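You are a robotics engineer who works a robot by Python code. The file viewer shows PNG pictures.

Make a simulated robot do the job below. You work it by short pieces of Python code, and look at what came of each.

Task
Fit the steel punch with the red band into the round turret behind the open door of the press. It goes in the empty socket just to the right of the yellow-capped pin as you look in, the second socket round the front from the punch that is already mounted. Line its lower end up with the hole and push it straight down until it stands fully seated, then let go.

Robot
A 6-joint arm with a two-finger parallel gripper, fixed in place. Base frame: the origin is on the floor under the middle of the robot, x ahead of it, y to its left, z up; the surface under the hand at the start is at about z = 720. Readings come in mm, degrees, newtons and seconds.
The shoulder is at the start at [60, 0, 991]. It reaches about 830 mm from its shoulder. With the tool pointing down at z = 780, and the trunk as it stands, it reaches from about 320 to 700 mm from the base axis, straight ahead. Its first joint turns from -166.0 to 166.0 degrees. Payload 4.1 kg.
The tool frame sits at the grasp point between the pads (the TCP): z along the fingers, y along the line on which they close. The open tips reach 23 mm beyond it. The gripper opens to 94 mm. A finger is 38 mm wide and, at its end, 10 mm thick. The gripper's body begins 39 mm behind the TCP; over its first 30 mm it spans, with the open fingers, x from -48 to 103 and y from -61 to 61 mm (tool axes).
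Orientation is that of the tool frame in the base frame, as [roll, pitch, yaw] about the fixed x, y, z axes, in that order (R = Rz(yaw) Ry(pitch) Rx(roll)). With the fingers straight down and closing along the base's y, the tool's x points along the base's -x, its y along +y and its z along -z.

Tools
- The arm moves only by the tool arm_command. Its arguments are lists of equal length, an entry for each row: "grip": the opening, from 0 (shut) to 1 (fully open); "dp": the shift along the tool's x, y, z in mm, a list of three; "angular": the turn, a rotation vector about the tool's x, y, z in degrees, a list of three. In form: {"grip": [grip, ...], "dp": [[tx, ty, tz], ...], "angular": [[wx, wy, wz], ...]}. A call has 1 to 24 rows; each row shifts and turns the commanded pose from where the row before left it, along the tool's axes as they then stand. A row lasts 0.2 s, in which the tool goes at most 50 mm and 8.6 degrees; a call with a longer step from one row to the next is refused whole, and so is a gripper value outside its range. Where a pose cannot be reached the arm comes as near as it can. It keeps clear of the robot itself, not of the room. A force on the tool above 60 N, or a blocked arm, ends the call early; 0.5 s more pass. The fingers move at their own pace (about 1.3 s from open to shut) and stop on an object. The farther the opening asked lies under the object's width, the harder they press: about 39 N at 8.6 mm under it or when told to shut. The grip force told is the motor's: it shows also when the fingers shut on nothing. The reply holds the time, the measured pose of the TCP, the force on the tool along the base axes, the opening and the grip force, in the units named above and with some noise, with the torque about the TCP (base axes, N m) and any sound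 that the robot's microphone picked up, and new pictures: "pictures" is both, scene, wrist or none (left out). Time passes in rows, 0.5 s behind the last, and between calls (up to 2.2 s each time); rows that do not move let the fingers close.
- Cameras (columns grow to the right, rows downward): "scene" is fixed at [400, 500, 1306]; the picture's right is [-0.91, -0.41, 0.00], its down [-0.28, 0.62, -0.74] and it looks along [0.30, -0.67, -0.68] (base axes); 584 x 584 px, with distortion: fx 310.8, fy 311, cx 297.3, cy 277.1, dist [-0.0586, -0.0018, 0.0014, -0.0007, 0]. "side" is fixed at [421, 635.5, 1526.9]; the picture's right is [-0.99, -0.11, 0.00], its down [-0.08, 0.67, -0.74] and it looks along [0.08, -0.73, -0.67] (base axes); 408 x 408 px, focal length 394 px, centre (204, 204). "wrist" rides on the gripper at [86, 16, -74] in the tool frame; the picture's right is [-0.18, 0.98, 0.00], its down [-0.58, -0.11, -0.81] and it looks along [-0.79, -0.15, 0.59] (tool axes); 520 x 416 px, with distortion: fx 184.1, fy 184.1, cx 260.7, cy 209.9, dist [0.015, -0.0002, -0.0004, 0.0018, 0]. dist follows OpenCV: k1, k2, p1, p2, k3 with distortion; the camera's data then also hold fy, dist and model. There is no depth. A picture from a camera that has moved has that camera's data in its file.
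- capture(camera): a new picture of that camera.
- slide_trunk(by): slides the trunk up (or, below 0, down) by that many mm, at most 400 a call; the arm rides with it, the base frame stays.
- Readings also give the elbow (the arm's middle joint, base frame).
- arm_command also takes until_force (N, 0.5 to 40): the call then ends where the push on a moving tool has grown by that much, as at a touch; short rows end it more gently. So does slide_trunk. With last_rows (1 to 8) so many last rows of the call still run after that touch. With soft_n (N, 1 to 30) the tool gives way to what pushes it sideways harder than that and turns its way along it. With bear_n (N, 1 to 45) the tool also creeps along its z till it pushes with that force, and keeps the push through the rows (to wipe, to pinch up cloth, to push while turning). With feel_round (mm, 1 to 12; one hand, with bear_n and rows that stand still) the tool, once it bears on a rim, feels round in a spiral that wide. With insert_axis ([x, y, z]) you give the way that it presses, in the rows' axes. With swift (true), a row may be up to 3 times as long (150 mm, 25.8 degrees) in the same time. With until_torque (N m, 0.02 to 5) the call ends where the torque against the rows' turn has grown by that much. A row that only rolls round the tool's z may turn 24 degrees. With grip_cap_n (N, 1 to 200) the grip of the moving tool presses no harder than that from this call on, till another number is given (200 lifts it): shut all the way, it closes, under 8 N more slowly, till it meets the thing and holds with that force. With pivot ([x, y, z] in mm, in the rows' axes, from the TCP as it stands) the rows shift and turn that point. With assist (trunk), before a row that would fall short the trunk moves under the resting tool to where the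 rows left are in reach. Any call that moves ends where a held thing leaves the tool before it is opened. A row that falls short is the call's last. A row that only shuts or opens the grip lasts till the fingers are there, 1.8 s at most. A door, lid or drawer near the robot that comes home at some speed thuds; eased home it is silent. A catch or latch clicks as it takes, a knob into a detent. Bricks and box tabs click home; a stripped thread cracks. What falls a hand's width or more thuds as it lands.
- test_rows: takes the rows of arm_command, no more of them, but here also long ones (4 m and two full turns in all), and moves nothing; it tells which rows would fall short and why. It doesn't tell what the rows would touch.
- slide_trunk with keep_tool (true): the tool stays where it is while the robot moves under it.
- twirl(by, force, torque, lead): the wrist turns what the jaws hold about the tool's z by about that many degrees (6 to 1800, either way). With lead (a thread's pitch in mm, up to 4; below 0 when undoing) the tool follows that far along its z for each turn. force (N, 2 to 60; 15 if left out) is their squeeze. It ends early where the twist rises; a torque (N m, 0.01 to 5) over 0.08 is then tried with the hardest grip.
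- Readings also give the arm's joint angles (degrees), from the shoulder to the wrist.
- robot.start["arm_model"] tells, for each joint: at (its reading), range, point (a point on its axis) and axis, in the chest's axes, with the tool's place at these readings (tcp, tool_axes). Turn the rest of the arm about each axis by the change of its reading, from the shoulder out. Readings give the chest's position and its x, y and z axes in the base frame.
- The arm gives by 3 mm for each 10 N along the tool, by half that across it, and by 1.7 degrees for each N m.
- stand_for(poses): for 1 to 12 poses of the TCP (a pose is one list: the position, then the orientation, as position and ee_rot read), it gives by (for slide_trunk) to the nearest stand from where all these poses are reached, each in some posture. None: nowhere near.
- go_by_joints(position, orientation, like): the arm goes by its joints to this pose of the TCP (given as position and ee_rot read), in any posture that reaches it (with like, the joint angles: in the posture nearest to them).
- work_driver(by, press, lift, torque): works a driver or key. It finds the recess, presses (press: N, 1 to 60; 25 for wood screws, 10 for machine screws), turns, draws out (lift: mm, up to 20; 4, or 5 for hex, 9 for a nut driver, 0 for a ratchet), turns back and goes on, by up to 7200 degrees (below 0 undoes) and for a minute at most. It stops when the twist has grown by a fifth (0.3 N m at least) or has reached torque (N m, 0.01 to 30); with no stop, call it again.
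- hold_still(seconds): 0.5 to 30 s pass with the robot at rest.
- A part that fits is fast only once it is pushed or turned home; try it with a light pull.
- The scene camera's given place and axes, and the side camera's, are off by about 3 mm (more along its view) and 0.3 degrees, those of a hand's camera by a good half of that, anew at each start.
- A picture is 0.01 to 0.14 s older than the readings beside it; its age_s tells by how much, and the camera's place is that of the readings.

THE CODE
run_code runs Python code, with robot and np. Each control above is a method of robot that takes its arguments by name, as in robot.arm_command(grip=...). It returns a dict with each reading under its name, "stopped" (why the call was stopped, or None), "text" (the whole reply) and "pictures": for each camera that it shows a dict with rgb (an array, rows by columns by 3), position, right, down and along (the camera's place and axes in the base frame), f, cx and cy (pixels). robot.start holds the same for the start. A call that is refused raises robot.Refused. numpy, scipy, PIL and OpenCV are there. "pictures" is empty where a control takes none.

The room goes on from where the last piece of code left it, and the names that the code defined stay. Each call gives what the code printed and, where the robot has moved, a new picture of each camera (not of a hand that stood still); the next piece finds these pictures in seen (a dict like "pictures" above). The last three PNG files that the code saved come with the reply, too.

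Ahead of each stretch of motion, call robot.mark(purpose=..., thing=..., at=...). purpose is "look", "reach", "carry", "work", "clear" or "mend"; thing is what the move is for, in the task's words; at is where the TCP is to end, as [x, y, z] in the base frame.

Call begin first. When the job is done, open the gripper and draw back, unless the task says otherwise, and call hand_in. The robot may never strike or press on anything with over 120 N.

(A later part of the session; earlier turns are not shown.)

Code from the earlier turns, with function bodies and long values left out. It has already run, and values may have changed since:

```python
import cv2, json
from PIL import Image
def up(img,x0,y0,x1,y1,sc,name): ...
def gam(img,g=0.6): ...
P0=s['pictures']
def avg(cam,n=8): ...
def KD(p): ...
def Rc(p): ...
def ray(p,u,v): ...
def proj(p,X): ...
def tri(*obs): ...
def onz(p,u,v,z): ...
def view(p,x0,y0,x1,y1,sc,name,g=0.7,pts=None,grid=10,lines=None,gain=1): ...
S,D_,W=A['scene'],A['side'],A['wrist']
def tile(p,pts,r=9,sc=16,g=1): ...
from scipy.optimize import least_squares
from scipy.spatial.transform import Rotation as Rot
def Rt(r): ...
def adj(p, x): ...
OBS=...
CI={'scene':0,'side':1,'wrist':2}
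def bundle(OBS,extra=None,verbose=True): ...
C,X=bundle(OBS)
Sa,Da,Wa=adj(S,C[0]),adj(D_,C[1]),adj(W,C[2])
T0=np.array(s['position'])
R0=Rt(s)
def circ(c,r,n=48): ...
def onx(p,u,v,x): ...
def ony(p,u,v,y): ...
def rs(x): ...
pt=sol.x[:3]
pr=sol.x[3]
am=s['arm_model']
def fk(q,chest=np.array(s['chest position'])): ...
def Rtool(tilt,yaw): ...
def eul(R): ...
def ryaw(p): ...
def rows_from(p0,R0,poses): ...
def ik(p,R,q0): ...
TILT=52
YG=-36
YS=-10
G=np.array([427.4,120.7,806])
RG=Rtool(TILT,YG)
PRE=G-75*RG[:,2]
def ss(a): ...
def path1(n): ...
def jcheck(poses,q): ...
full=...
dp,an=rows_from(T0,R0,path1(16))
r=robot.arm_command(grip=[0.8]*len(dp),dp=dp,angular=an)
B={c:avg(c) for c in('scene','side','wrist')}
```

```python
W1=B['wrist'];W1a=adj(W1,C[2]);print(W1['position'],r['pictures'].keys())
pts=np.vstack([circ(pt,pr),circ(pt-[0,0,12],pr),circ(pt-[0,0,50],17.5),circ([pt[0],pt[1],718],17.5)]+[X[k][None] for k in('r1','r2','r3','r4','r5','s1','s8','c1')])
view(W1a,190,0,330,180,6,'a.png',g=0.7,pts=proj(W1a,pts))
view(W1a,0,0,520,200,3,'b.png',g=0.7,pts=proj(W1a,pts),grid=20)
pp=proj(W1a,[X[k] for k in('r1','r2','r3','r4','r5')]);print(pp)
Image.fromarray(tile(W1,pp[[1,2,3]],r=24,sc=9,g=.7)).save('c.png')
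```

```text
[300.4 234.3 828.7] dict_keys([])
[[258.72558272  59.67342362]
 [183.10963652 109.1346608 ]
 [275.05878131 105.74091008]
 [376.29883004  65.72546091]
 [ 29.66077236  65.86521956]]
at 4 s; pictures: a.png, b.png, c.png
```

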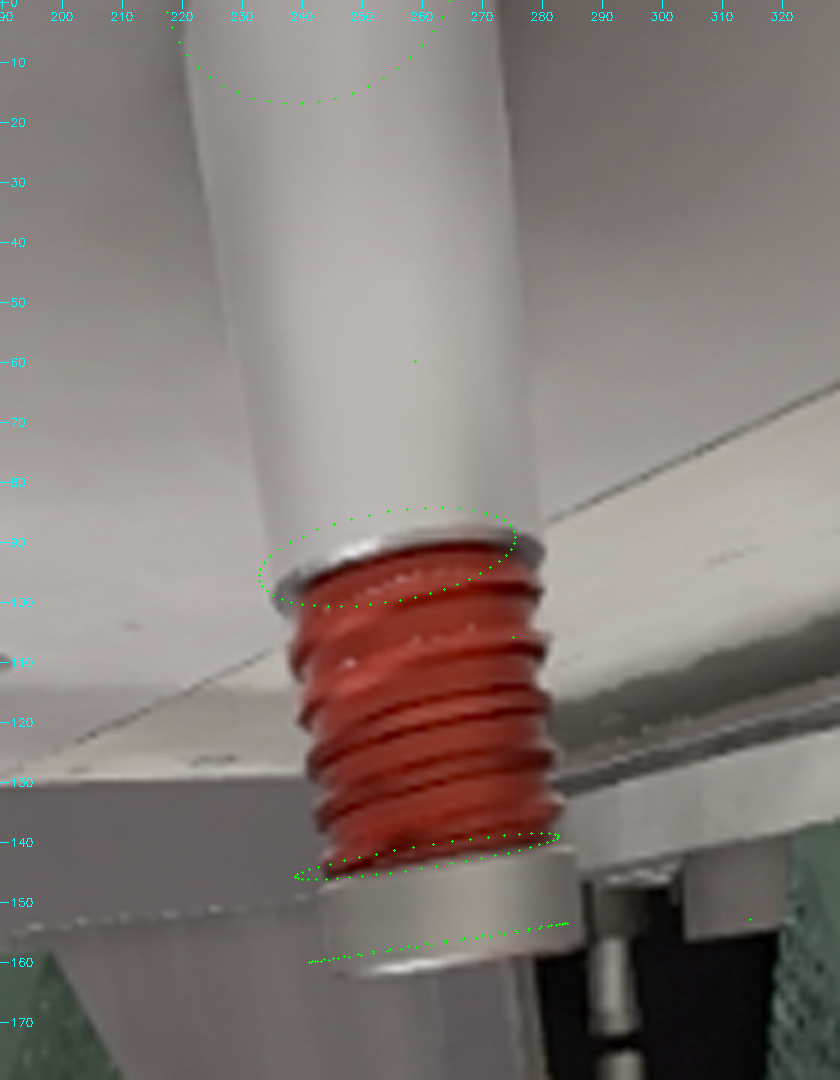

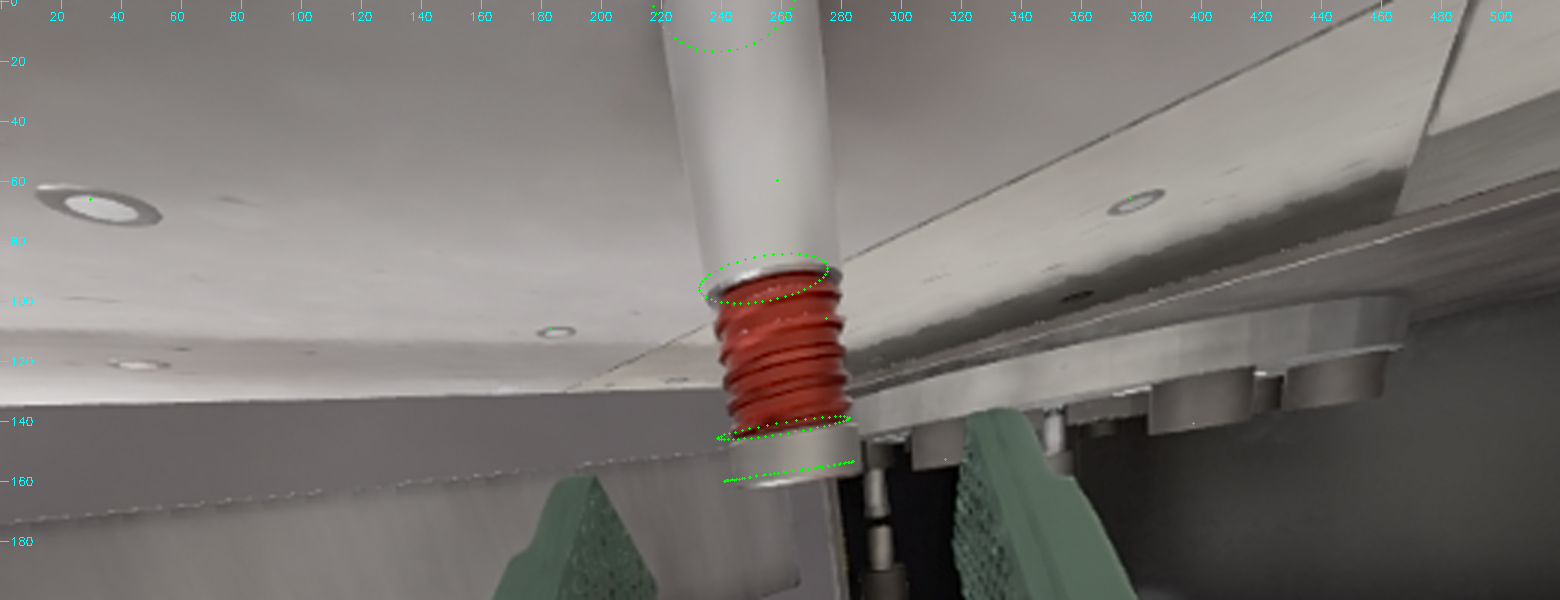

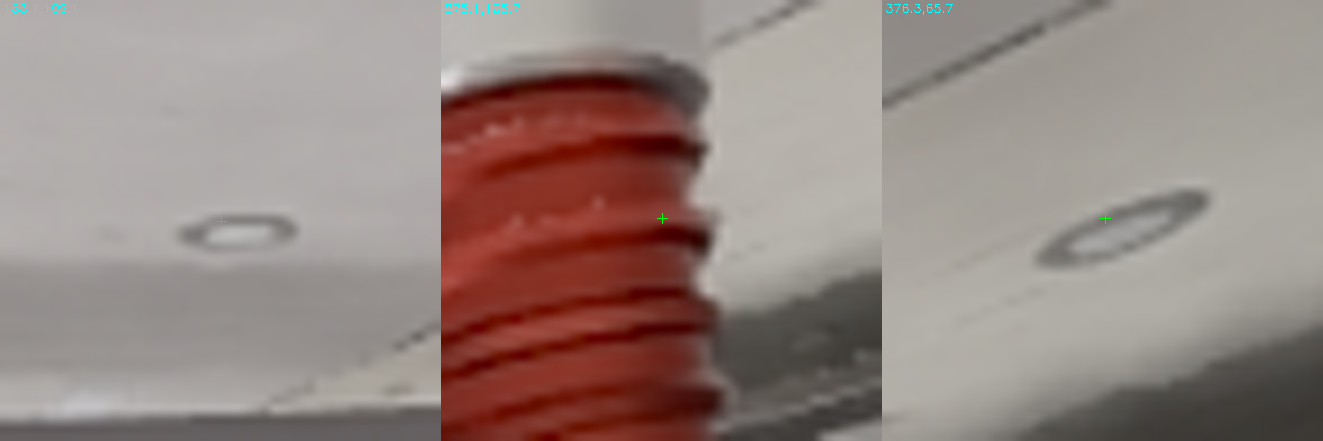

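```python
OBS['r2'].append((W1,185.0,110.7));OBS['r4'].append((W1,378.2,67.0));OBS['r5'].append((W1,33.6,68.7,0.6))
OBS['pt']+= [(W,*proj(Wa,pt)[0],0.5),(W1,265.2,160.1,0.4)]
OBS['s8'].append((W1,400,142.2,0.7))
C,X=bundle(OBS)
Sa,Da,Wa,W1a=adj(S,C[0]),adj(D_,C[1]),adj(W,C[2]),adj(W1,C[2])
pt=X['pt'];zt=X['r1'][2]
pts=np.vstack([circ(pt,19),circ(pt-[0,0,12],19),circ(pt-[0,0,50],19),circ(pt-[0,0,80],19),circ([pt[0],pt[1],zt],19),circ(X['s1'],33.3),circ(X['s8'],33.3)])
view(W1a,190,0,440,180,5,'a.png',g=0.7,pts=proj(W1a,pts))
T1=np.array(r['position']);R1=Rt(r);w=75.4/2
fc=[T1+R1@np.array([a,b,23]) for a in(-19,19) for b in(w+10,w,-w,-w-10)]
view(W1a,110,110,440,300,4,'b.png',pts=proj(W1a,fc))
print('punch in tool',R1.T@(pt-[0,0,22]-T1))
```

```text
cost 17.626339388652514 ztab 723.965411041951
[[ 0.08 -0.47  0.21  0.84 -0.48  9.43]
 [ 0.12  0.03 -0.05 -1.88  0.98  3.42]
 [ 0.32 -0.19  0.13  1.42  0.76  3.1 ]]
r1 [503.2  71.5 724. ] [0.8 1.9 1.3] [(-0.0, 0.1), (0.2, 0.0), (-0.0, 0.1)]
r2 [ 503.8 -126.6  724.4] [0.8 2.4 1.2] [(0.0, -0.1), (0.1, -0.0), (0.0, 0.1), (-0.1, -0.3)]
r3 [686.8 -47.3 723.9] [1.  2.3 1.3] [(-0.0, -0.1), (0.1, -0.1), (0.2, -0.0)]
r4 [686.3 151.7 723.7] [1.  1.8 1.2] [(-0.1, -0.0), (0.1, 0.0), (0.3, -0.1), (-0.1, 0.1)]
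r5 [320.5 -49.  723.9] [1.2 2.5 1.2] [(0.0, 0.0), (-0.0, 0.1), (-0.0, 0.2)]
r6 [320.3 149.7 724. ] [1.2 1.9 1.3] [(0.0, -0.0), (0.0, 0.0)]
c1 [592.4 250.8 722.6] [0.9 1.8 1.9] [(-0.0, -0.1), (-0.3, -0.1), (0.0, -0.4)]
s1 [827.1 -28.8 839.4] [1.9 2.5 1.9] [(0.3, 0.2), (-0.2, 0.0), (-0.0, 0.3)]
s8 [900.2 155.8 841.6] [1.8 2.  1.6] [(-0.1, 0.1), (0.2, 0.1), (0.2, 0.5), (-1.4, -0.6)]
pt [430.6 122.1 832.8] [0.8 1.6 1. ] [(0.1, -0.0), (-0.2, -0.1), (0.3, -0.1), (-0.1, -0.0)]
ring [ 472.   164.1 1258.7] [1.2 3.4 2. ] [(-0.0, 0.0), (0.0, -0.0)]
pin [938.3  32.4 808.3] [5.1 4.6 5.1] [(0.1, 0.0), (-0.1, -0.1), (0.1, -0.1)]
punch in tool [-6.42380192  3.27456318 73.32308653]
at 4 s; pictures: a.png, b.png
```

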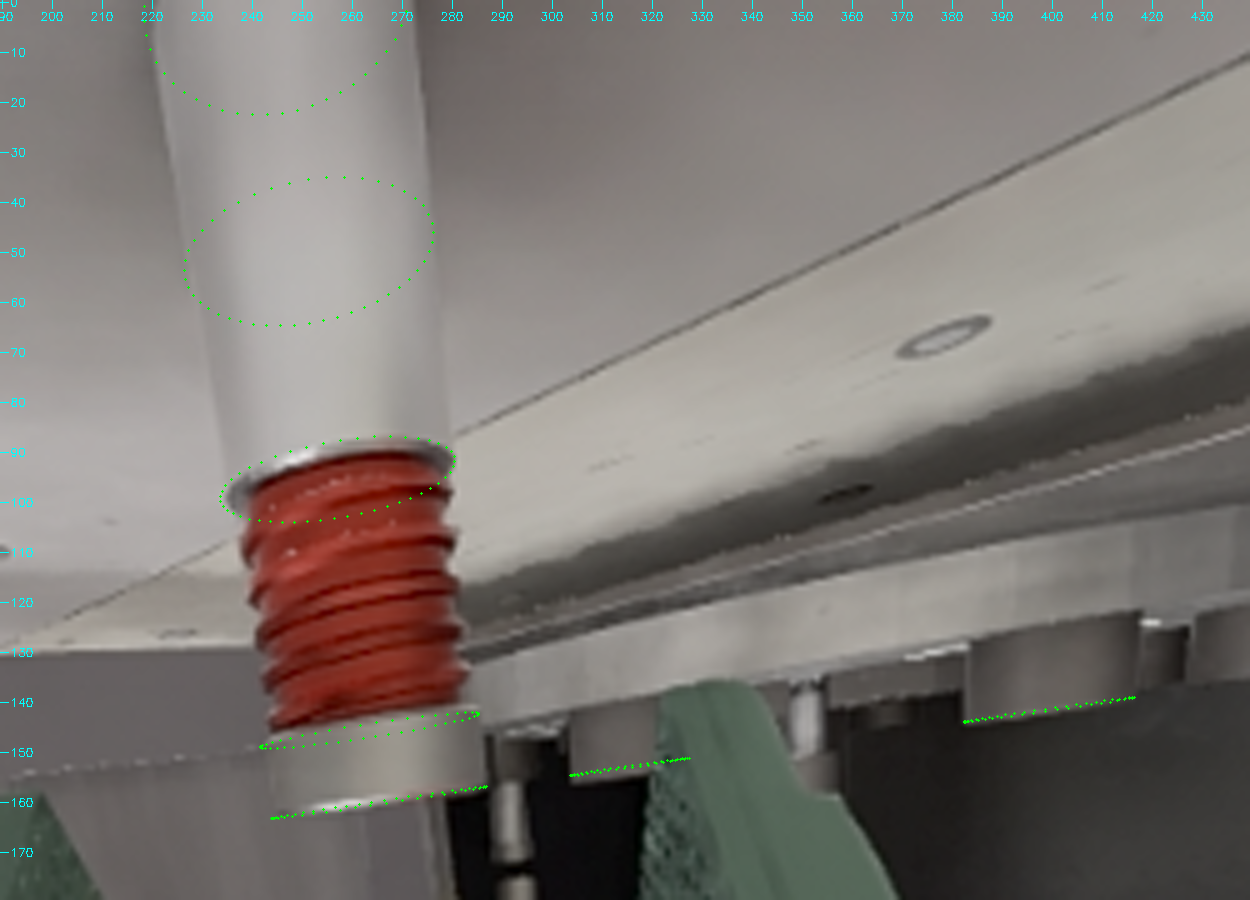

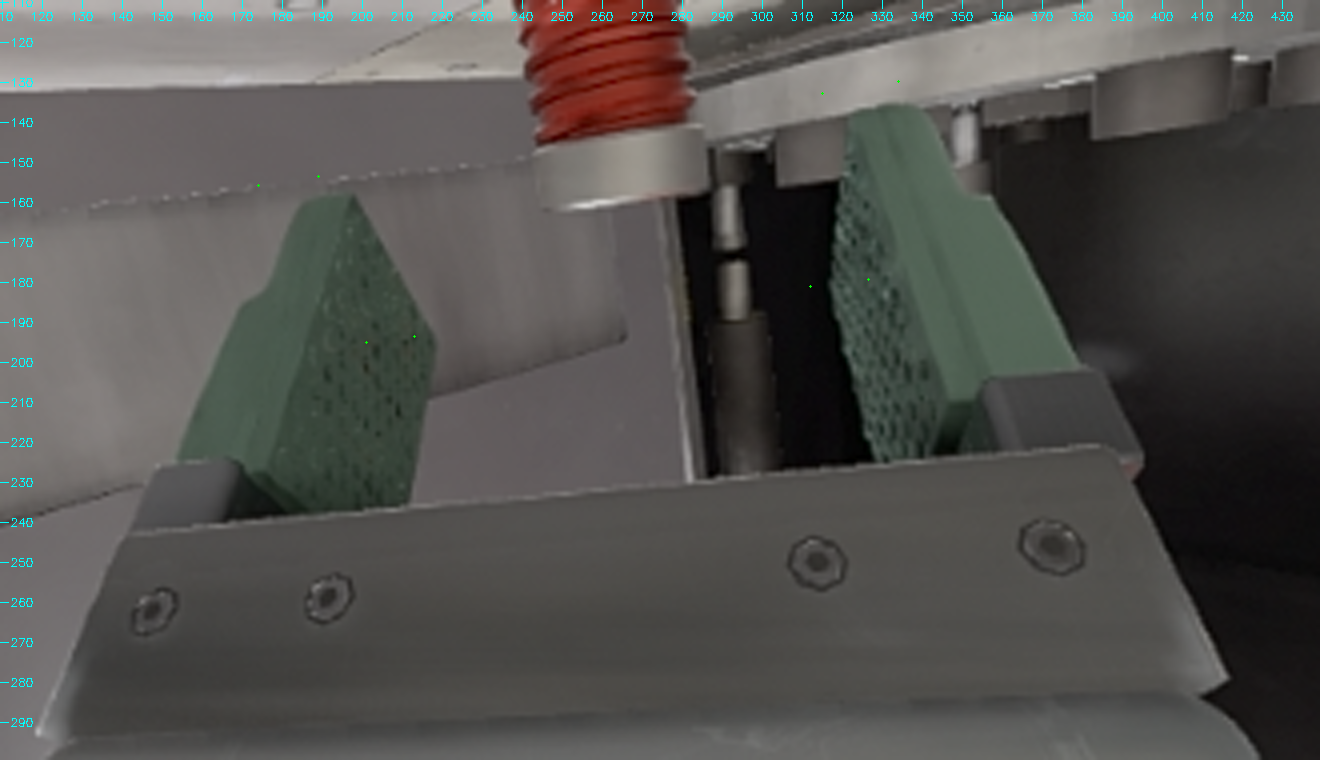

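```python
W['id']=0;W1['id']=1
W['T']=(T0,R0,94.1);W1['T']=(T1,R1,75.4)
for p in (W,W1): print('cam in tool',p['T'][1].T@(p['position']-p['T'][0]),(Rc(p)@p['T'][1]).round(4).tolist())
FO=[(W1,1,-1,197.5,158),(W1,-1,-1,218.6,195.5),(W1,1,1,322.3,136),(W1,-1,1,317,182),
    (W,1,-1,183.5,160),(W,-1,-1,207.6,196.7),(W,1,1,339,133.8),(W,-1,1,331.7,180)]
SC=[(-1,0,148,262.1),(-1,1,191.5,258.9),(1,1,313.7,250.3),(1,0,372.5,246)]
# outer tip corners of the near finger in the fixed cameras, start pose
FX=[(S,W,[19,57,23],349.6,252.6),(S,W,[-19,57,23],322.3,246.6),(S,W,[19,-47,23],370,213.4),(D_,W,[19,57,23],210,227.2),(D_,W,[-19,57,23],187.8,225.2)]
def bundle2(OBS,nv,verbose=True):
    names=list(OBS); X0=np.array([tri(*[o[:3] for o in OBS[k]])[0] for k in names])
    n0=19+7+6*nv
    def cam(p,x):
        c=x[:18].reshape(3,6);d=c[CI[p['cam']]]
        if p['cam']=='wrist': d=d+x[26+6*p['id']:32+6*p['id']]
        return adj(p,d)
    def res(x):
        c=x[:18].reshape(3,6); X=x[n0:].reshape(-1,3); r=[]; cc={}
        for k,Xk in zip(names,X):
            for o in OBS[k]:
                p,u,v=o[:3]; sg=o[3] if len(o)>3 else (1.0 if k in('pin',) else 0.3)
                if id(p) not in cc: cc[id(p)]=cam(p,x)
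                r+=list((proj(cc[id(p)],Xk)[0]-[u,v])/sg)
            if k[0]=='r' and k[1].isdigit(): r.append((Xk[2]-x[18])/0.5)
        hx,tz,dw,sa,sb,sx,sz=x[19:26]
        for p,a,b,u,v in FO:
            T,R,w=p['T']; r+=list((proj(adj(p,c[2]),T+R@[a*hx,b*(w/2+dw),tz])[0]-[u,v])/1.0)
        T,R,w=W1['T'];q=adj(W1,c[2])
        for sg,i,u,v in SC: r+=list((proj(q,T+R@[sx,sg*(sa,sb)[i],sz])[0]-[u,v])/0.7)
        for p,wv,xt,u,v in FX:
            T,R,w=wv['T']; r+=list((proj(cam(p,x),T+R@np.array(xt,float))[0]-[u,v])/1.0)
        r+=[(hx-18.7)/.7,(tz-22.7)/.7,dw/1,(sx-25)/5]
        for i in range(3):
            m=1 if i<2 else 0.6
            r+=list(c[i]/(m*np.array([.3,.3,.3,3,3,5])))
        r+=list((x[26:n0].reshape(-1,6)/[.15,.15,.15,.8,.8,.8]).ravel())
        return np.array(r)
    sol=least_squares(res,np.r_[np.zeros(18),720,19,23,0,45,25,25,-45,np.zeros(6*nv),X0.ravel()])
    x=sol.x;c=x[:18].reshape(3,6); X=dict(zip(names,x[n0:].reshape(-1,3)))
    sd=np.sqrt(np.diag(np.linalg.inv(sol.jac.T@sol.jac)))[n0:].reshape(-1,3)
    if verbose:
        print('cost',sol.cost,'ztab',x[18],x[19:26].round(1));print(c.round(2));print(x[26:n0].reshape(-1,6).round(2))
        for k,s_ in zip(names,sd): print(k,X[k].round(1),s_.round(1),[tuple((proj(cam(o[0],x),X[k])[0]-o[1:3]).round(1).tolist()) for o in OBS[k]])
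    return c,X,(lambda p:cam(p,x))
OBS['s8'][-1]=(W1,400,142.2,0.5)
C,X,cam=bundle2(OBS,2)
Sa,Da,Wa,W1a=[cam(p) for p in(S,D_,W,W1)]
pt=X['pt']
view(W1a,110,110,440,300,4,'b.png',pts=proj(adj(W1,C[2]),fc))
print('punch in tool',R1.T@(pt-[0,0,22]-T1))
q=adj(W1,C[2]); ptl=q['position']+Rc(q).T@(Rc(W1a)@(pt-W1a['position']));print('local',ptl,R1.T@(ptl-[0,0,22]-T1))
```

```text
cam in tool [ 86.2  16.3 -75.1] [[-0.1854, 0.9827, 0.0021], [-0.5816, -0.1081, -0.8062], [-0.792, -0.1507, 0.5916]]
cam in tool [ 84.67626041  17.54823572 -72.82541003] [[-0.1833, 0.983, -0.0004], [-0.5809, -0.1087, -0.8067], [-0.7931, -0.1476, 0.5909]]
cost 25.915505780271907 ztab 718.9885121764933 [ 18.7  22.8   0.9  42.2  23.2  21.2 -45.8]
[[ 0.13 -0.54  0.17  2.67  0.41  6.96]
 [ 0.12 -0.04 -0.08  0.2   1.42 -0.32]
 [ 0.07 -0.03  0.03 -1.56  0.23  0.52]]
[[ 0.08 -0.21  0.02  0.61  0.13 -0.44]
 [-0.07  0.11  0.06 -0.15 -0.49  0.18]]
r1 [500.4  69.3 719.1] [1.  1.2 1.6] [(-0.0, 0.2), (0.2, 0.1), (-0.1, 0.2)]
r2 [ 500.9 -131.2  719. ] [1.1 1.9 1.6] [(0.0, -0.0), (0.1, -0.0), (0.0, 0.0), (0.0, -0.0)]
r3 [685.7 -50.7 719. ] [1.5 1.8 1.6] [(-0.1, -0.1), (0.0, -0.1), (0.1, -0.1)]
r4 [685.4 149.8 719. ] [1.4 1.2 1.5] [(-0.1, -0.1), (0.0, -0.0), (-0.1, -0.2), (0.1, 0.0)]
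r5 [315.9 -52.4 718.9] [1.2 1.9 1.5] [(-0.0, -0.0), (0.0, 0.1), (-0.0, 0.1)]
r6 [315.9 148.2 719. ] [1.2 1.3 1.6] [(-0.0, -0.0), (0.0, 0.0)]
c1 [590.2 250.9 719.6] [1.2 1.3 1.9] [(-0.0, -0.1), (-0.3, -0.1), (0.0, -0.3)]
s1 [826.4 -31.2 836.8] [2.3 2.1 2. ] [(0.2, 0.1), (-0.1, 0.0), (0.0, 0.2)]
s8 [900.5 154.3 838.6] [2.3 1.6 1.7] [(-0.1, 0.1), (0.1, 0.1), (0.1, 0.4), (-0.5, -0.2)]
pt [427.2 120.6 829.7] [0.8 0.9 0.9] [(0.2, -0.1), (-0.1, -0.2), (0.3, -0.0), (0.0, -0.1)]
ring [ 469.2  163.8 1259.2] [0.9 2.8 1.5] [(-0.0, 0.0), (0.0, -0.0)]
pin [938.3  30.3 805.4] [5.4 4.4 5.2] [(0.0, -0.0), (-0.1, -0.1), (0.1, -0.1)]
punch in tool [-2.77301315  0.08265679 73.75959456]
local [427.25435847 121.15322951 830.37920539] [-3.16667126  0.5332332  73.12411437]
at 4 s; pictures: b.png
```

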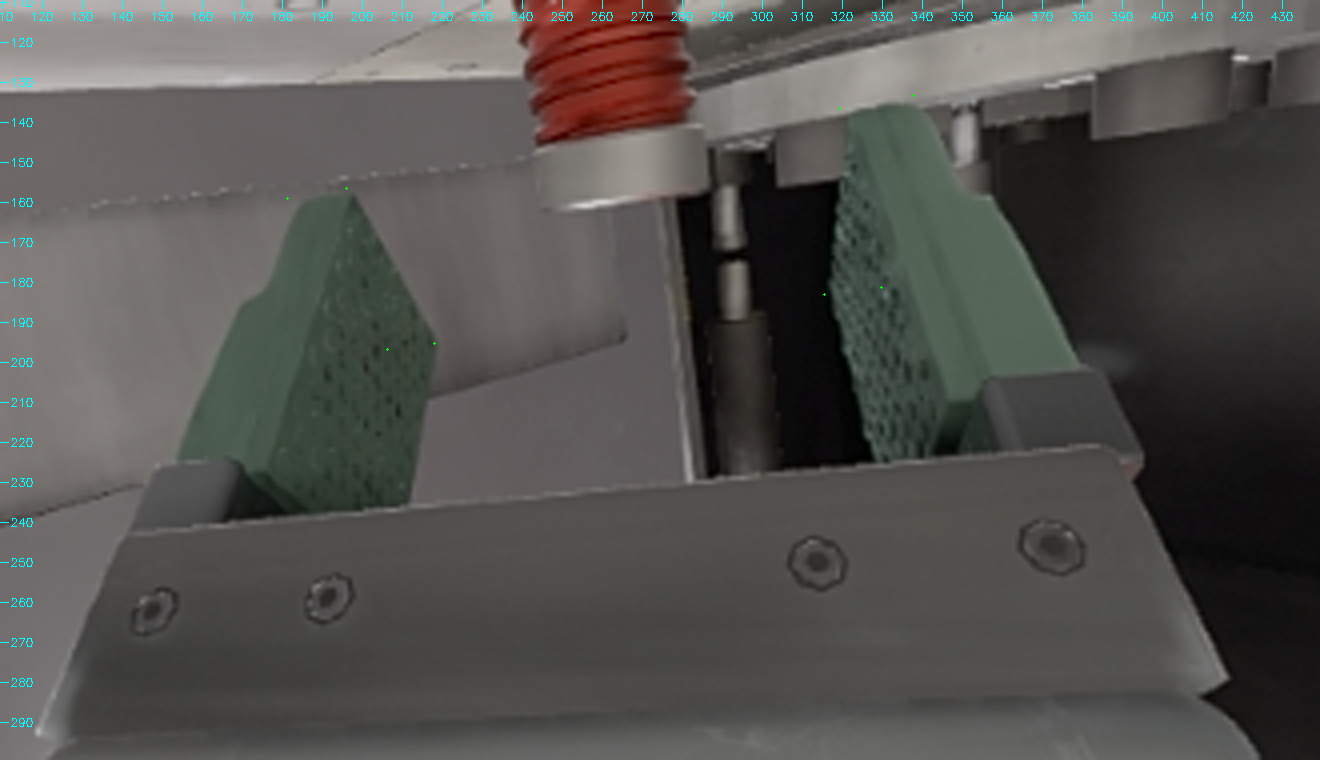

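```python
print(seen['wrist']['position'],seen['wrist']['along'])
for i in range(5):
    c=robot.capture(camera='wrist');p=c['pictures']['wrist'];print(p['position'],p['along'],p['right'],[k for k in c])
print(W['position'],P0['wrist']['position'])
```

```text
[300.4 234.3 828.7] [ 0.685  -0.6794  0.263 ]
[300.4 234.3 828.7] [ 0.685  -0.6794  0.263 ] [0.6685 0.7297 0.1439] ['stopped', 'text', 'taken', 'pictures']
[300.4 234.3 828.7] [ 0.685  -0.6794  0.263 ] [0.6685 0.7297 0.1439] ['stopped', 'text', 'taken', 'pictures']
[300.4 234.3 828.7] [ 0.685  -0.6794  0.263 ] [0.6685 0.7297 0.1439] ['stopped', 'text', 'taken', 'pictures']
[300.4 234.3 828.7] [ 0.685  -0.6794  0.263 ] [0.6685 0.7297 0.1439] ['stopped', 'text', 'taken', 'pictures']
[300.4 234.3 828.7] [ 0.685  -0.6794  0.263 ] [0.6685 0.7297 0.1439] ['stopped', 'text', 'taken', 'pictures']
[ 393.2  145.2 1156.7] [ 393.2  145.2 1156.7]
at 4 s; pictures: none, as the robot has not moved
```

```python
def Tcam(p,R): return np.array(p['position'])-R@np.array([86,16,-74.])
G=np.array([427.3,121.0,802.2])
Tn=(T1+Tcam(W1,R1))/2
robot.mark(purpose='reach',thing='steel punch with the red band',at=G.tolist())
poses=[(Tn+a*(G-Tn),RG) for a in ss(np.linspace(0,1,8)[1:])]
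dp,an=rows_from(Tn,RG,poses)
z3=[0,0,0]
r=robot.arm_command(grip=[.8]*3+[.62]*4+[.62,0,0,0],dp=dp+[z3]*4,angular=an+[z3]*4,pictures='wrist')
print(r['text']);r2=r
E={c:avg(c) for c in('scene','side','wrist')}
for c in E:E[c]['cam']=c
print(Tcam(E['wrist'],Rt(r)),Tcam(r['pictures']['wrist'],Rt(r)))
```

```text
time: 7.7
position: [427.1, 119.9, 801.9]
ee_rot: [-179.8, 52.1, 144.3]
wrist_force: [-0.1, 0.7, 0.2]
mean force: [-0.24, -0.04, -0.1]
moment: [0.06, 0.04, -0.01]
gripper_width: 37.3
finger_force: 38.2
joint angles: [-38.4, 36.6, 0.0, 130.8, -95.5, 49.7, 163.9]
elbow: [229.0, 132.2, 1219.7]
joints allow a turn about the tool's z of: [10.0, -330.0]
trunk travel left (down, up): [-421.0, 169.0]
chest position: [1.1, 0.3, 1001.7]
chest axes: [[1.0, 0.0, -0.0002], [0.0, 1.0, -0.0011], [0.0002, 0.0011, 1.0]]
[426.69712456 119.32100866 802.23871152] [426.69712456 119.32100866 802.23871152]
at 8 s; pictures: scene, wrist, side
```

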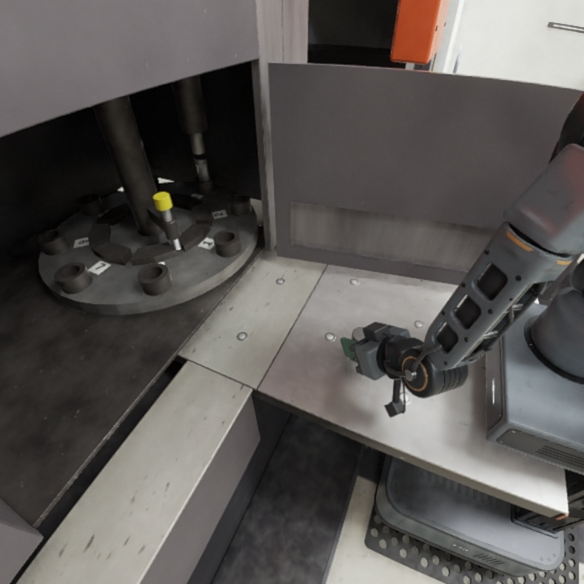

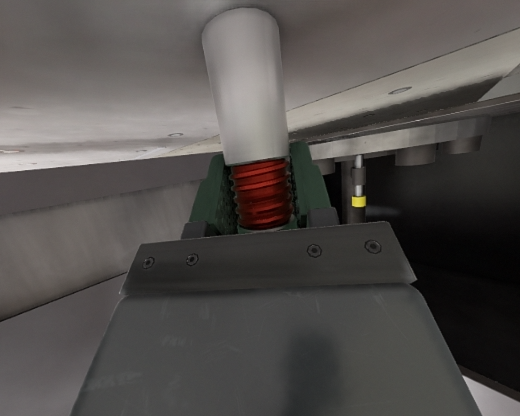

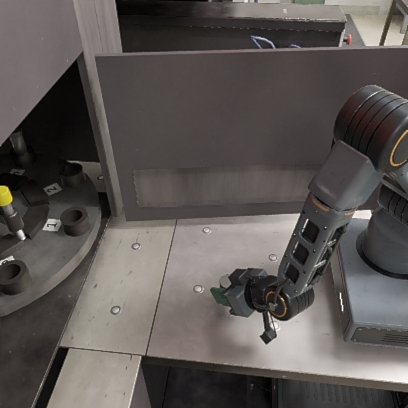

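```python
W2=E['wrist'];W2['id']=2;R2=Rt(r2);T2=np.array(r2['position']);W2['T']=(T2,R2,37.3)
W2a=adj(W2,C[2]);zt=X['r1'][2]
pts=np.vstack([circ(pt-[0,0,12],19),circ(pt-[0,0,50],19),circ([pt[0],pt[1],zt],19),circ(X['s1'],33.3),circ(X['s8'],33.3),[X['r2']],[X['r4']]])
view(W2a,160,0,440,250,4,'a.png',g=0.7,pts=proj(W2a,pts))
MID=np.array([748,35,948.])
def bez(P,a):
    P=[np.array(p,float) for p in P]
    while len(P)>1: P=[(1-a)*P[i]+a*P[i+1] for i in range(len(P)-1)]
    return P[0]
def path2(n):
    out=[]
    for a in ss(np.linspace(0,1,n+1)[1:]):
        out.append((bez([G,G+[0,0,130],[610,105,965],MID],a),Rtool(TILT,YG+(-14-YG)*a**2.2)))
    return out
P2=path2(20);print(np.c_[[p for p,_ in P2],jcheck(P2,r2['joint angles'])[1:]].round())
dp,an=rows_from(G,RG,P2);print(np.linalg.norm(dp,axis=1).round())
print(robot.test_rows(grip=[0]*len(dp),dp=dp,angular=an)['text'])
def virt(T,R):
    q=dict(W2a);Rr=Rc(W2a)@R2@R.T;q['right'],q['down'],q['along']=Rr;q['position']=T+R@R2.T@(W2a['position']-T2);return q
pp=proj(virt(*P2[-1]),circ(X['s1'],33.3));print(pp.min(0),pp.max(0))
```

```text
[[427. 121. 805. -39.  36.   0. 131. -95.  50. 163.]
 [428. 121. 813. -39.  34.   0. 131. -94.  50. 162.]
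 [429. 121. 825. -38.  32.   0. 132. -92.  49. 159.]
 [433. 120. 840. -38.  30.   0. 132. -91.  49. 156.]
 [440. 120. 856. -37.  27.   0. 131. -89.  49. 152.]
 [451. 118. 873. -36.  25.   0. 130. -88.  48. 147.]
 [466. 116. 890. -34.  23.   0. 128. -86.  47. 142.]
 [485. 113. 905. -32.  22.   0. 125. -85.  46. 137.]
 [509. 109. 919. -29.  22.   0. 122. -85.  44. 132.]
 [536. 104. 930. -26.  23.   0. 118. -84.  42. 126.]
 [565.  98. 939. -23.  25.   0. 113. -84.  39. 121.]
 [596.  91. 945. -21.  27.   0. 108. -83.  36. 116.]
 [626.  82. 949. -18.  30.   0. 102. -82.  33. 110.]
 [655.  73. 952. -15.  33.   0.  96. -80.  30. 104.]
 [681.  64. 952. -13.  36.   0.  91. -77.  27.  98.]
 [704.  55. 952. -11.  39.   0.  86. -74.  24.  91.]
 [722.  47. 951.  -9.  41.   0.  82. -69.  22.  85.]
 [736.  41. 949.  -8.  43.   0.  78. -65.  20.  79.]
 [745.  37. 948.  -7.  45.   0.  76. -62.  19.  74.]
 [748.  35. 948.  -7.  45.   0.  75. -61.  19.  73.]]
[ 3.  8. 12. 15. 18. 20. 23. 25. 28. 30. 31. 32. 32. 30. 28. 25. 20. 15. 10.  3.]
every row is in reach
[174.45469734  48.11215361] [245.63326421  84.06810482]
at 8 s; pictures: scene, wrist, side, a.png
```

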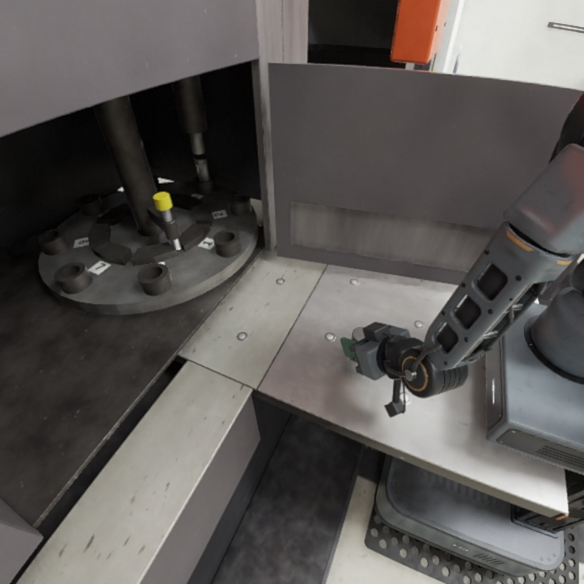

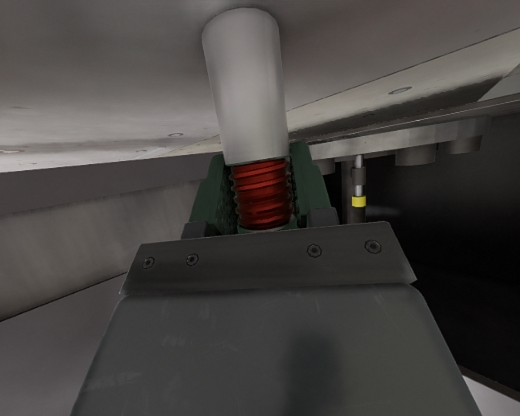

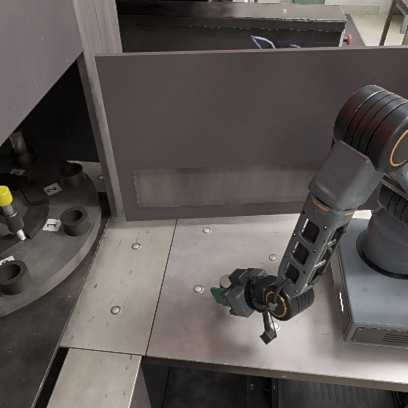

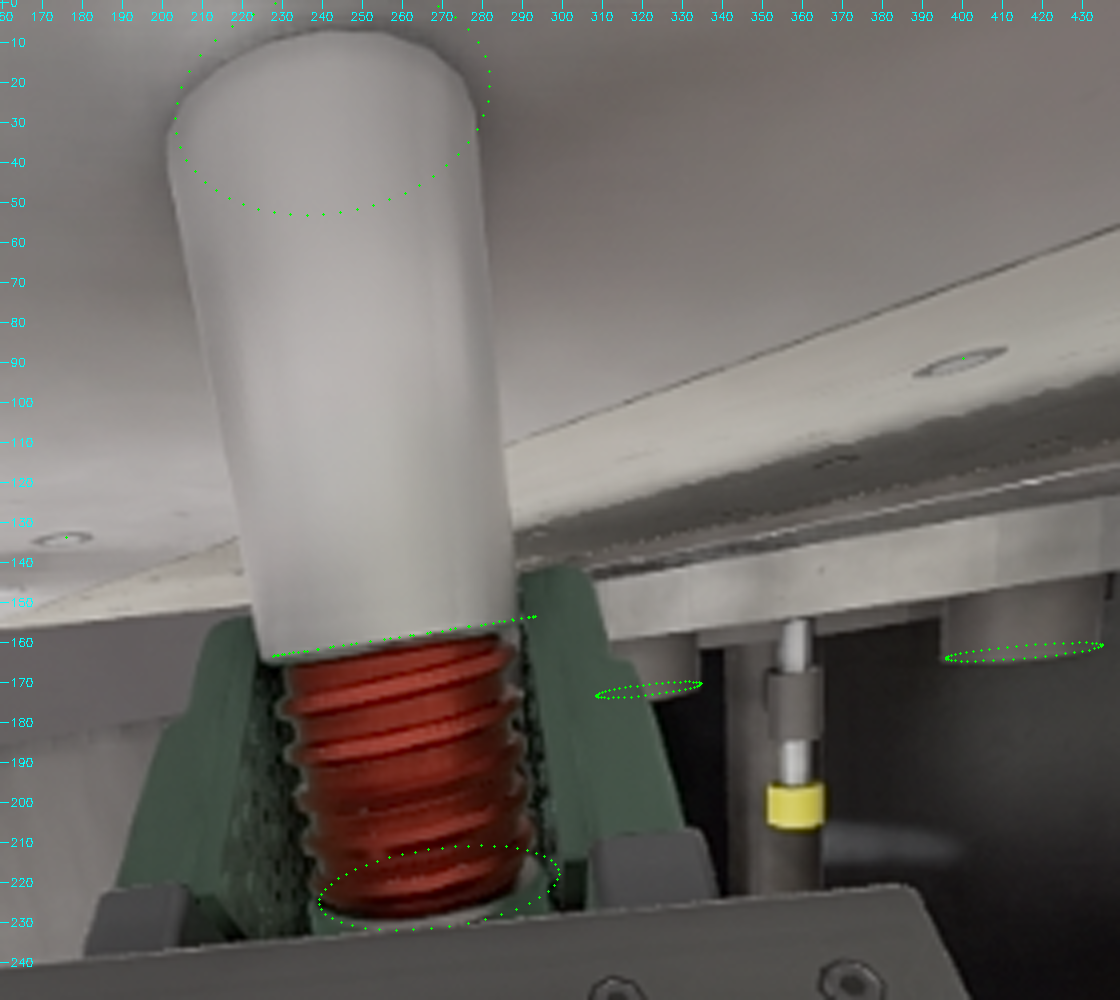

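```python
MID=np.array([752,42,946.]);YM=-12
def path2(n):
    out=[]
    for a in ss(np.linspace(0,1,n+1)[1:]):
        out.append((bez([G,G+[0,0,130],[625,110,962],MID],a),Rtool(TILT,YG+(YM-YG)*a**2.4)))
    return out
P2=path2(20)
dp,an=rows_from(G,RG,P2)
t=robot.test_rows(grip=[0]*len(dp),dp=dp,angular=an)['text'];print(t,jcheck(P2,r2['joint angles'])[-1].round())
assert 'every row' in t
robot.mark(purpose='carry',thing='steel punch with the red band',at=[826.5,-31.2,930])
r=robot.arm_command(grip=[0]*len(dp),dp=dp,angular=an)
print(r['text']);r3=r
F={c:avg(c) for c in('scene','side','wrist')}
for c in F:F[c]['cam']=c
print(Tcam(F['wrist'],Rt(r)))
```

```text
every row is in reach [ -7.  46.   0.  74. -58.  18.  69.]
time: 9.9
position: [506.6, 113.5, 916.7]
ee_rot: [-179.9, 52.0, 146.9]
wrist_force: [-0.2, 0.1, -0.1]
moment: [0.0, -0.02, -0.04]
gripper_width: 6.4
finger_force: 0.0
joint angles: [-29.7, 22.5, 0.0, 121.6, -84.3, 44.8, 132.1]
elbow: [191.5, 76.8, 1265.0]
joints allow a turn about the tool's z of: [40.0, -300.0]
trunk travel left (down, up): [-421.0, 169.0]
chest position: [0.7, 0.1, 1001.8]
chest axes: [[1.0, 0.0, 0.0003], [0.0, 1.0, -0.0009], [-0.0003, 0.0009, 1.0]]
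stopped in row 9: the held thing left the tool; the commanded pose is now the measured one
[506.37766033 113.1412608  915.72723753]
at 10 s; pictures: scene, wrist, side
```

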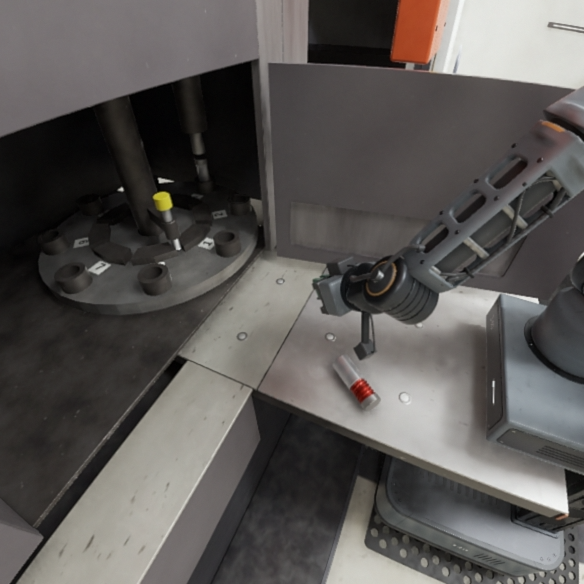

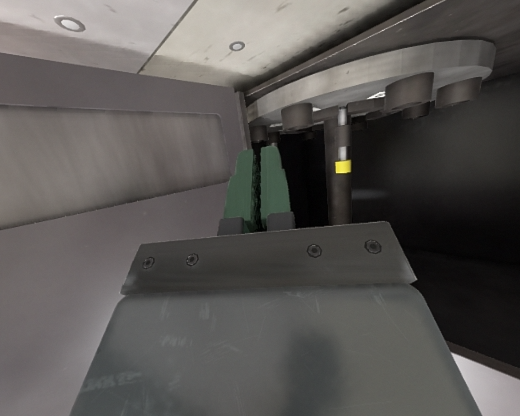

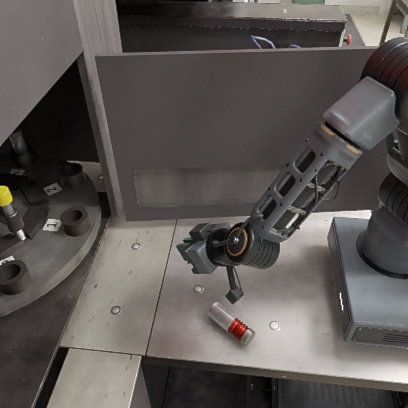

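```python
H={c:avg(c) for c in('scene','side','wrist')}
for c in H:H[c]['cam']=c
def crop(p,x0,y0,x1,y1,sc): return cv2.resize(p['rgb'][y0:y1,x0:x1],None,fx=sc,fy=sc,interpolation=cv2.INTER_CUBIC)
Image.fromarray(np.hstack([crop(p['side'],195,285,275,365,5) for p in(F,seen,H)])).save('a.png')
view(H['scene'],320,343,395,418,14,'b.png',g=1)
view(H['side'],195,288,265,358,14,'c.png',g=1)
```

```text
at 10 s; pictures: a.png, b.png, c.png
```

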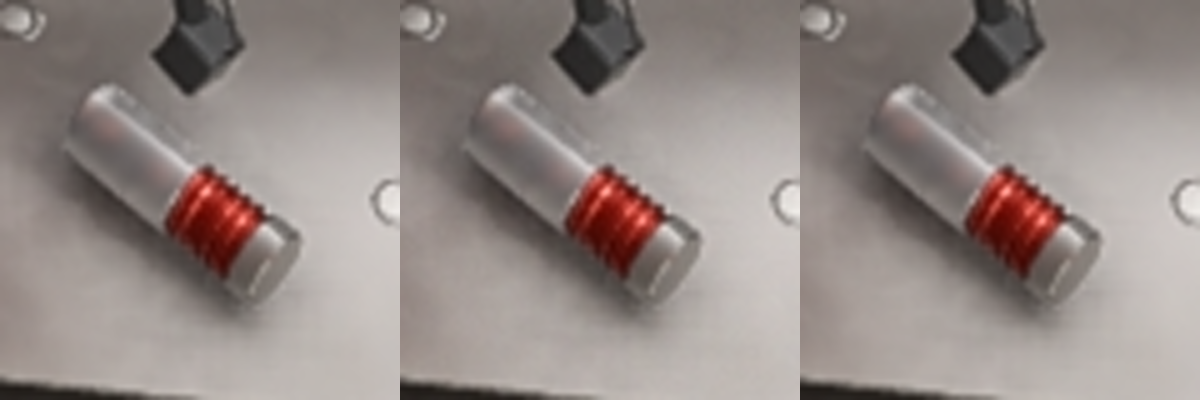

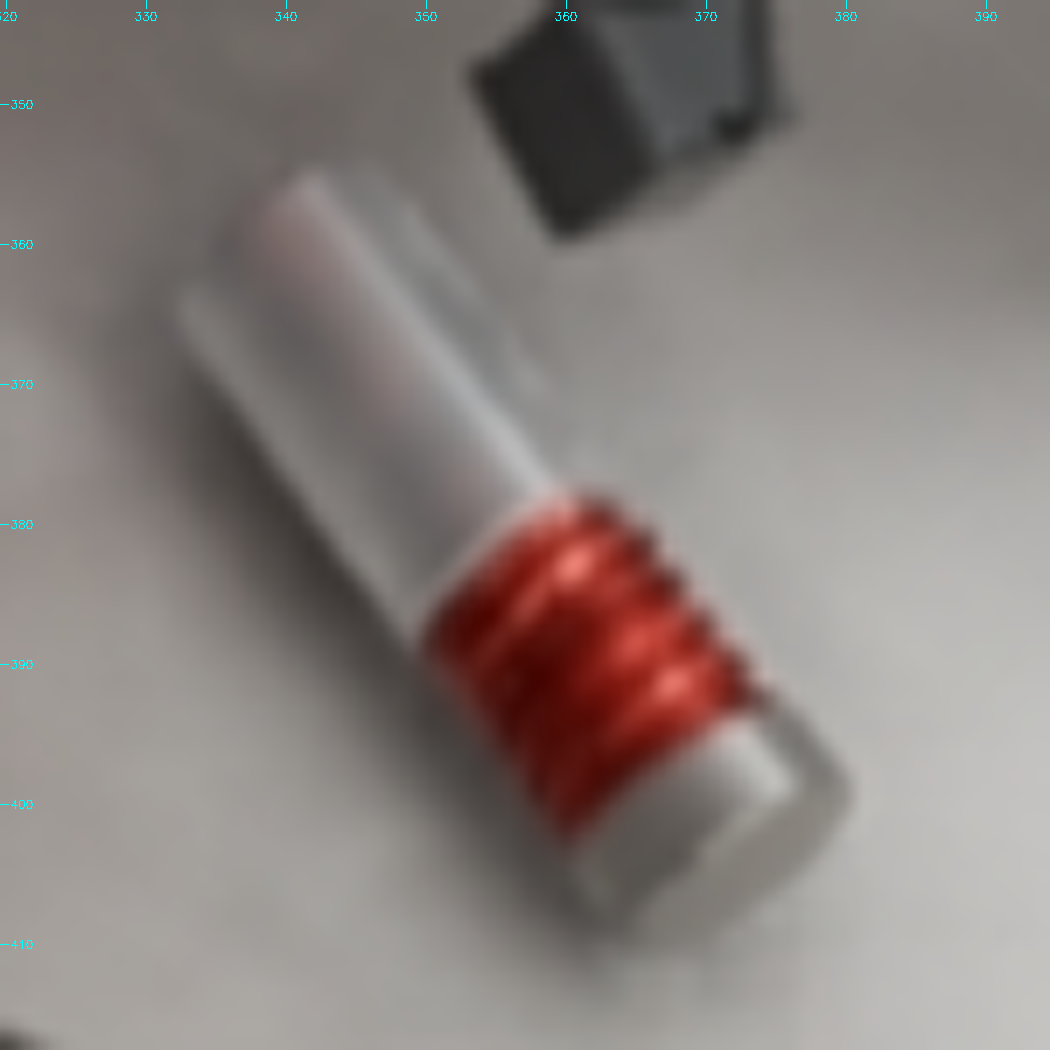

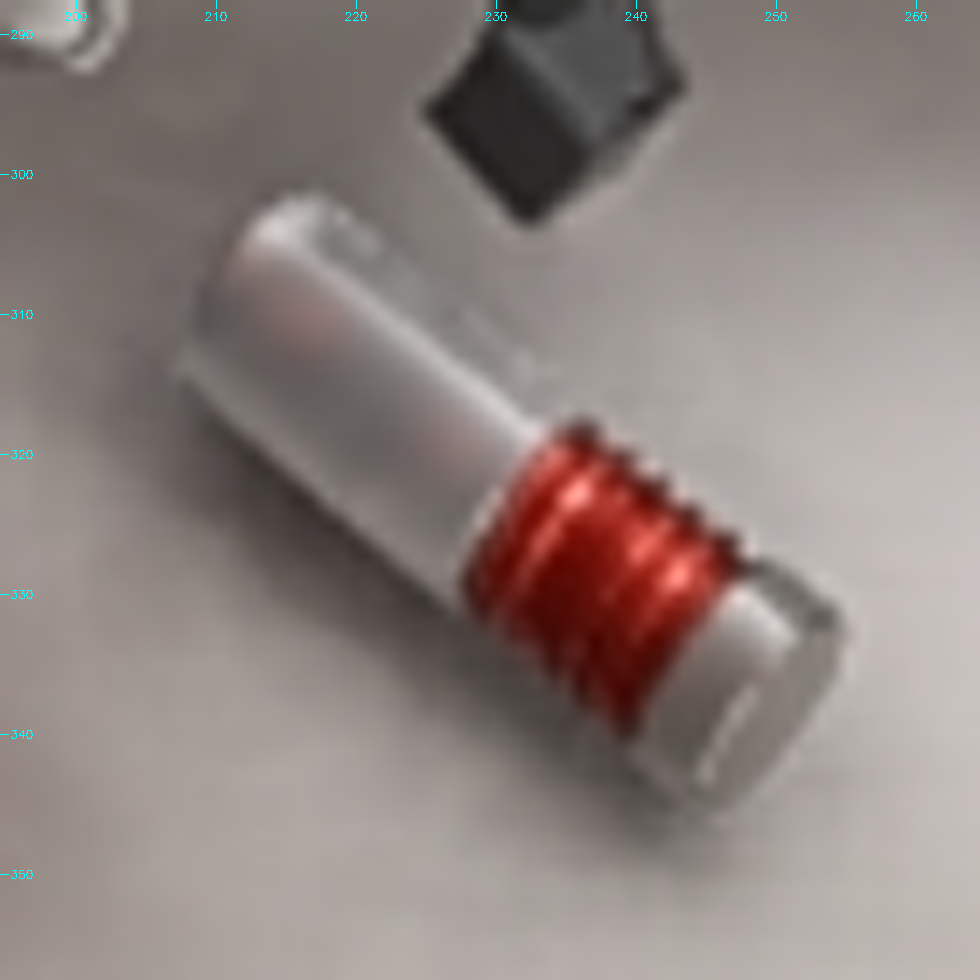

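```python
Hs,Hd=adj(H['scene'],C[0]),adj(H['side'],C[1])
za=zt+19
hs=onz(Hs,372.6,403.4,za);hd=onz(Hd,249.7,338.6,za);print(hs,hd)
bs=onz(Hs,340,360.8,za);bd=onz(Hd,212.5,307.8,za);print(bs,bd)
hp=(hs+hd)/2;d=(bs+bd)/2-hp;print(np.linalg.norm(d));d/=np.linalg.norm(d);print(np.degrees(np.arctan2(d[1],d[0])))
def ring(c,ax,r,n=40):
    ax=np.array(ax,float)/np.linalg.norm(ax);u=np.cross(ax,[0.3,0.5,0.81]);u/=np.linalg.norm(u);v=np.cross(ax,u)
    t=np.linspace(0,2*np.pi,n,endpoint=False);return np.array(c)+r*(np.outer(np.cos(t),u)+np.outer(np.sin(t),v))
def pm(top,ax,r=18.8): return np.vstack([ring(top+l*ax,ax,r) for l in(0,12,50,106)])
view(Hs,320,343,395,418,14,'b.png',g=1,pts=proj(Hs,pm(hp,d)))
view(Hd,195,288,265,358,14,'c.png',g=1,pts=proj(Hd,pm(hp,d)))
Image.fromarray(np.hstack([crop(p['wrist'],200,120,320,250,5) for p in(F,H)])).save('a.png')
```

```text
[371.19938424 195.89828143 738.0893543 ] [370.94954955 198.72654983 738.0893543 ]
[456.30009875 132.83320351 738.0893543 ] [457.93747031 131.63988063 738.0893543 ]
107.88185165626889
-37.10045207580334
at 10 s; pictures: b.png, c.png, a.png
```

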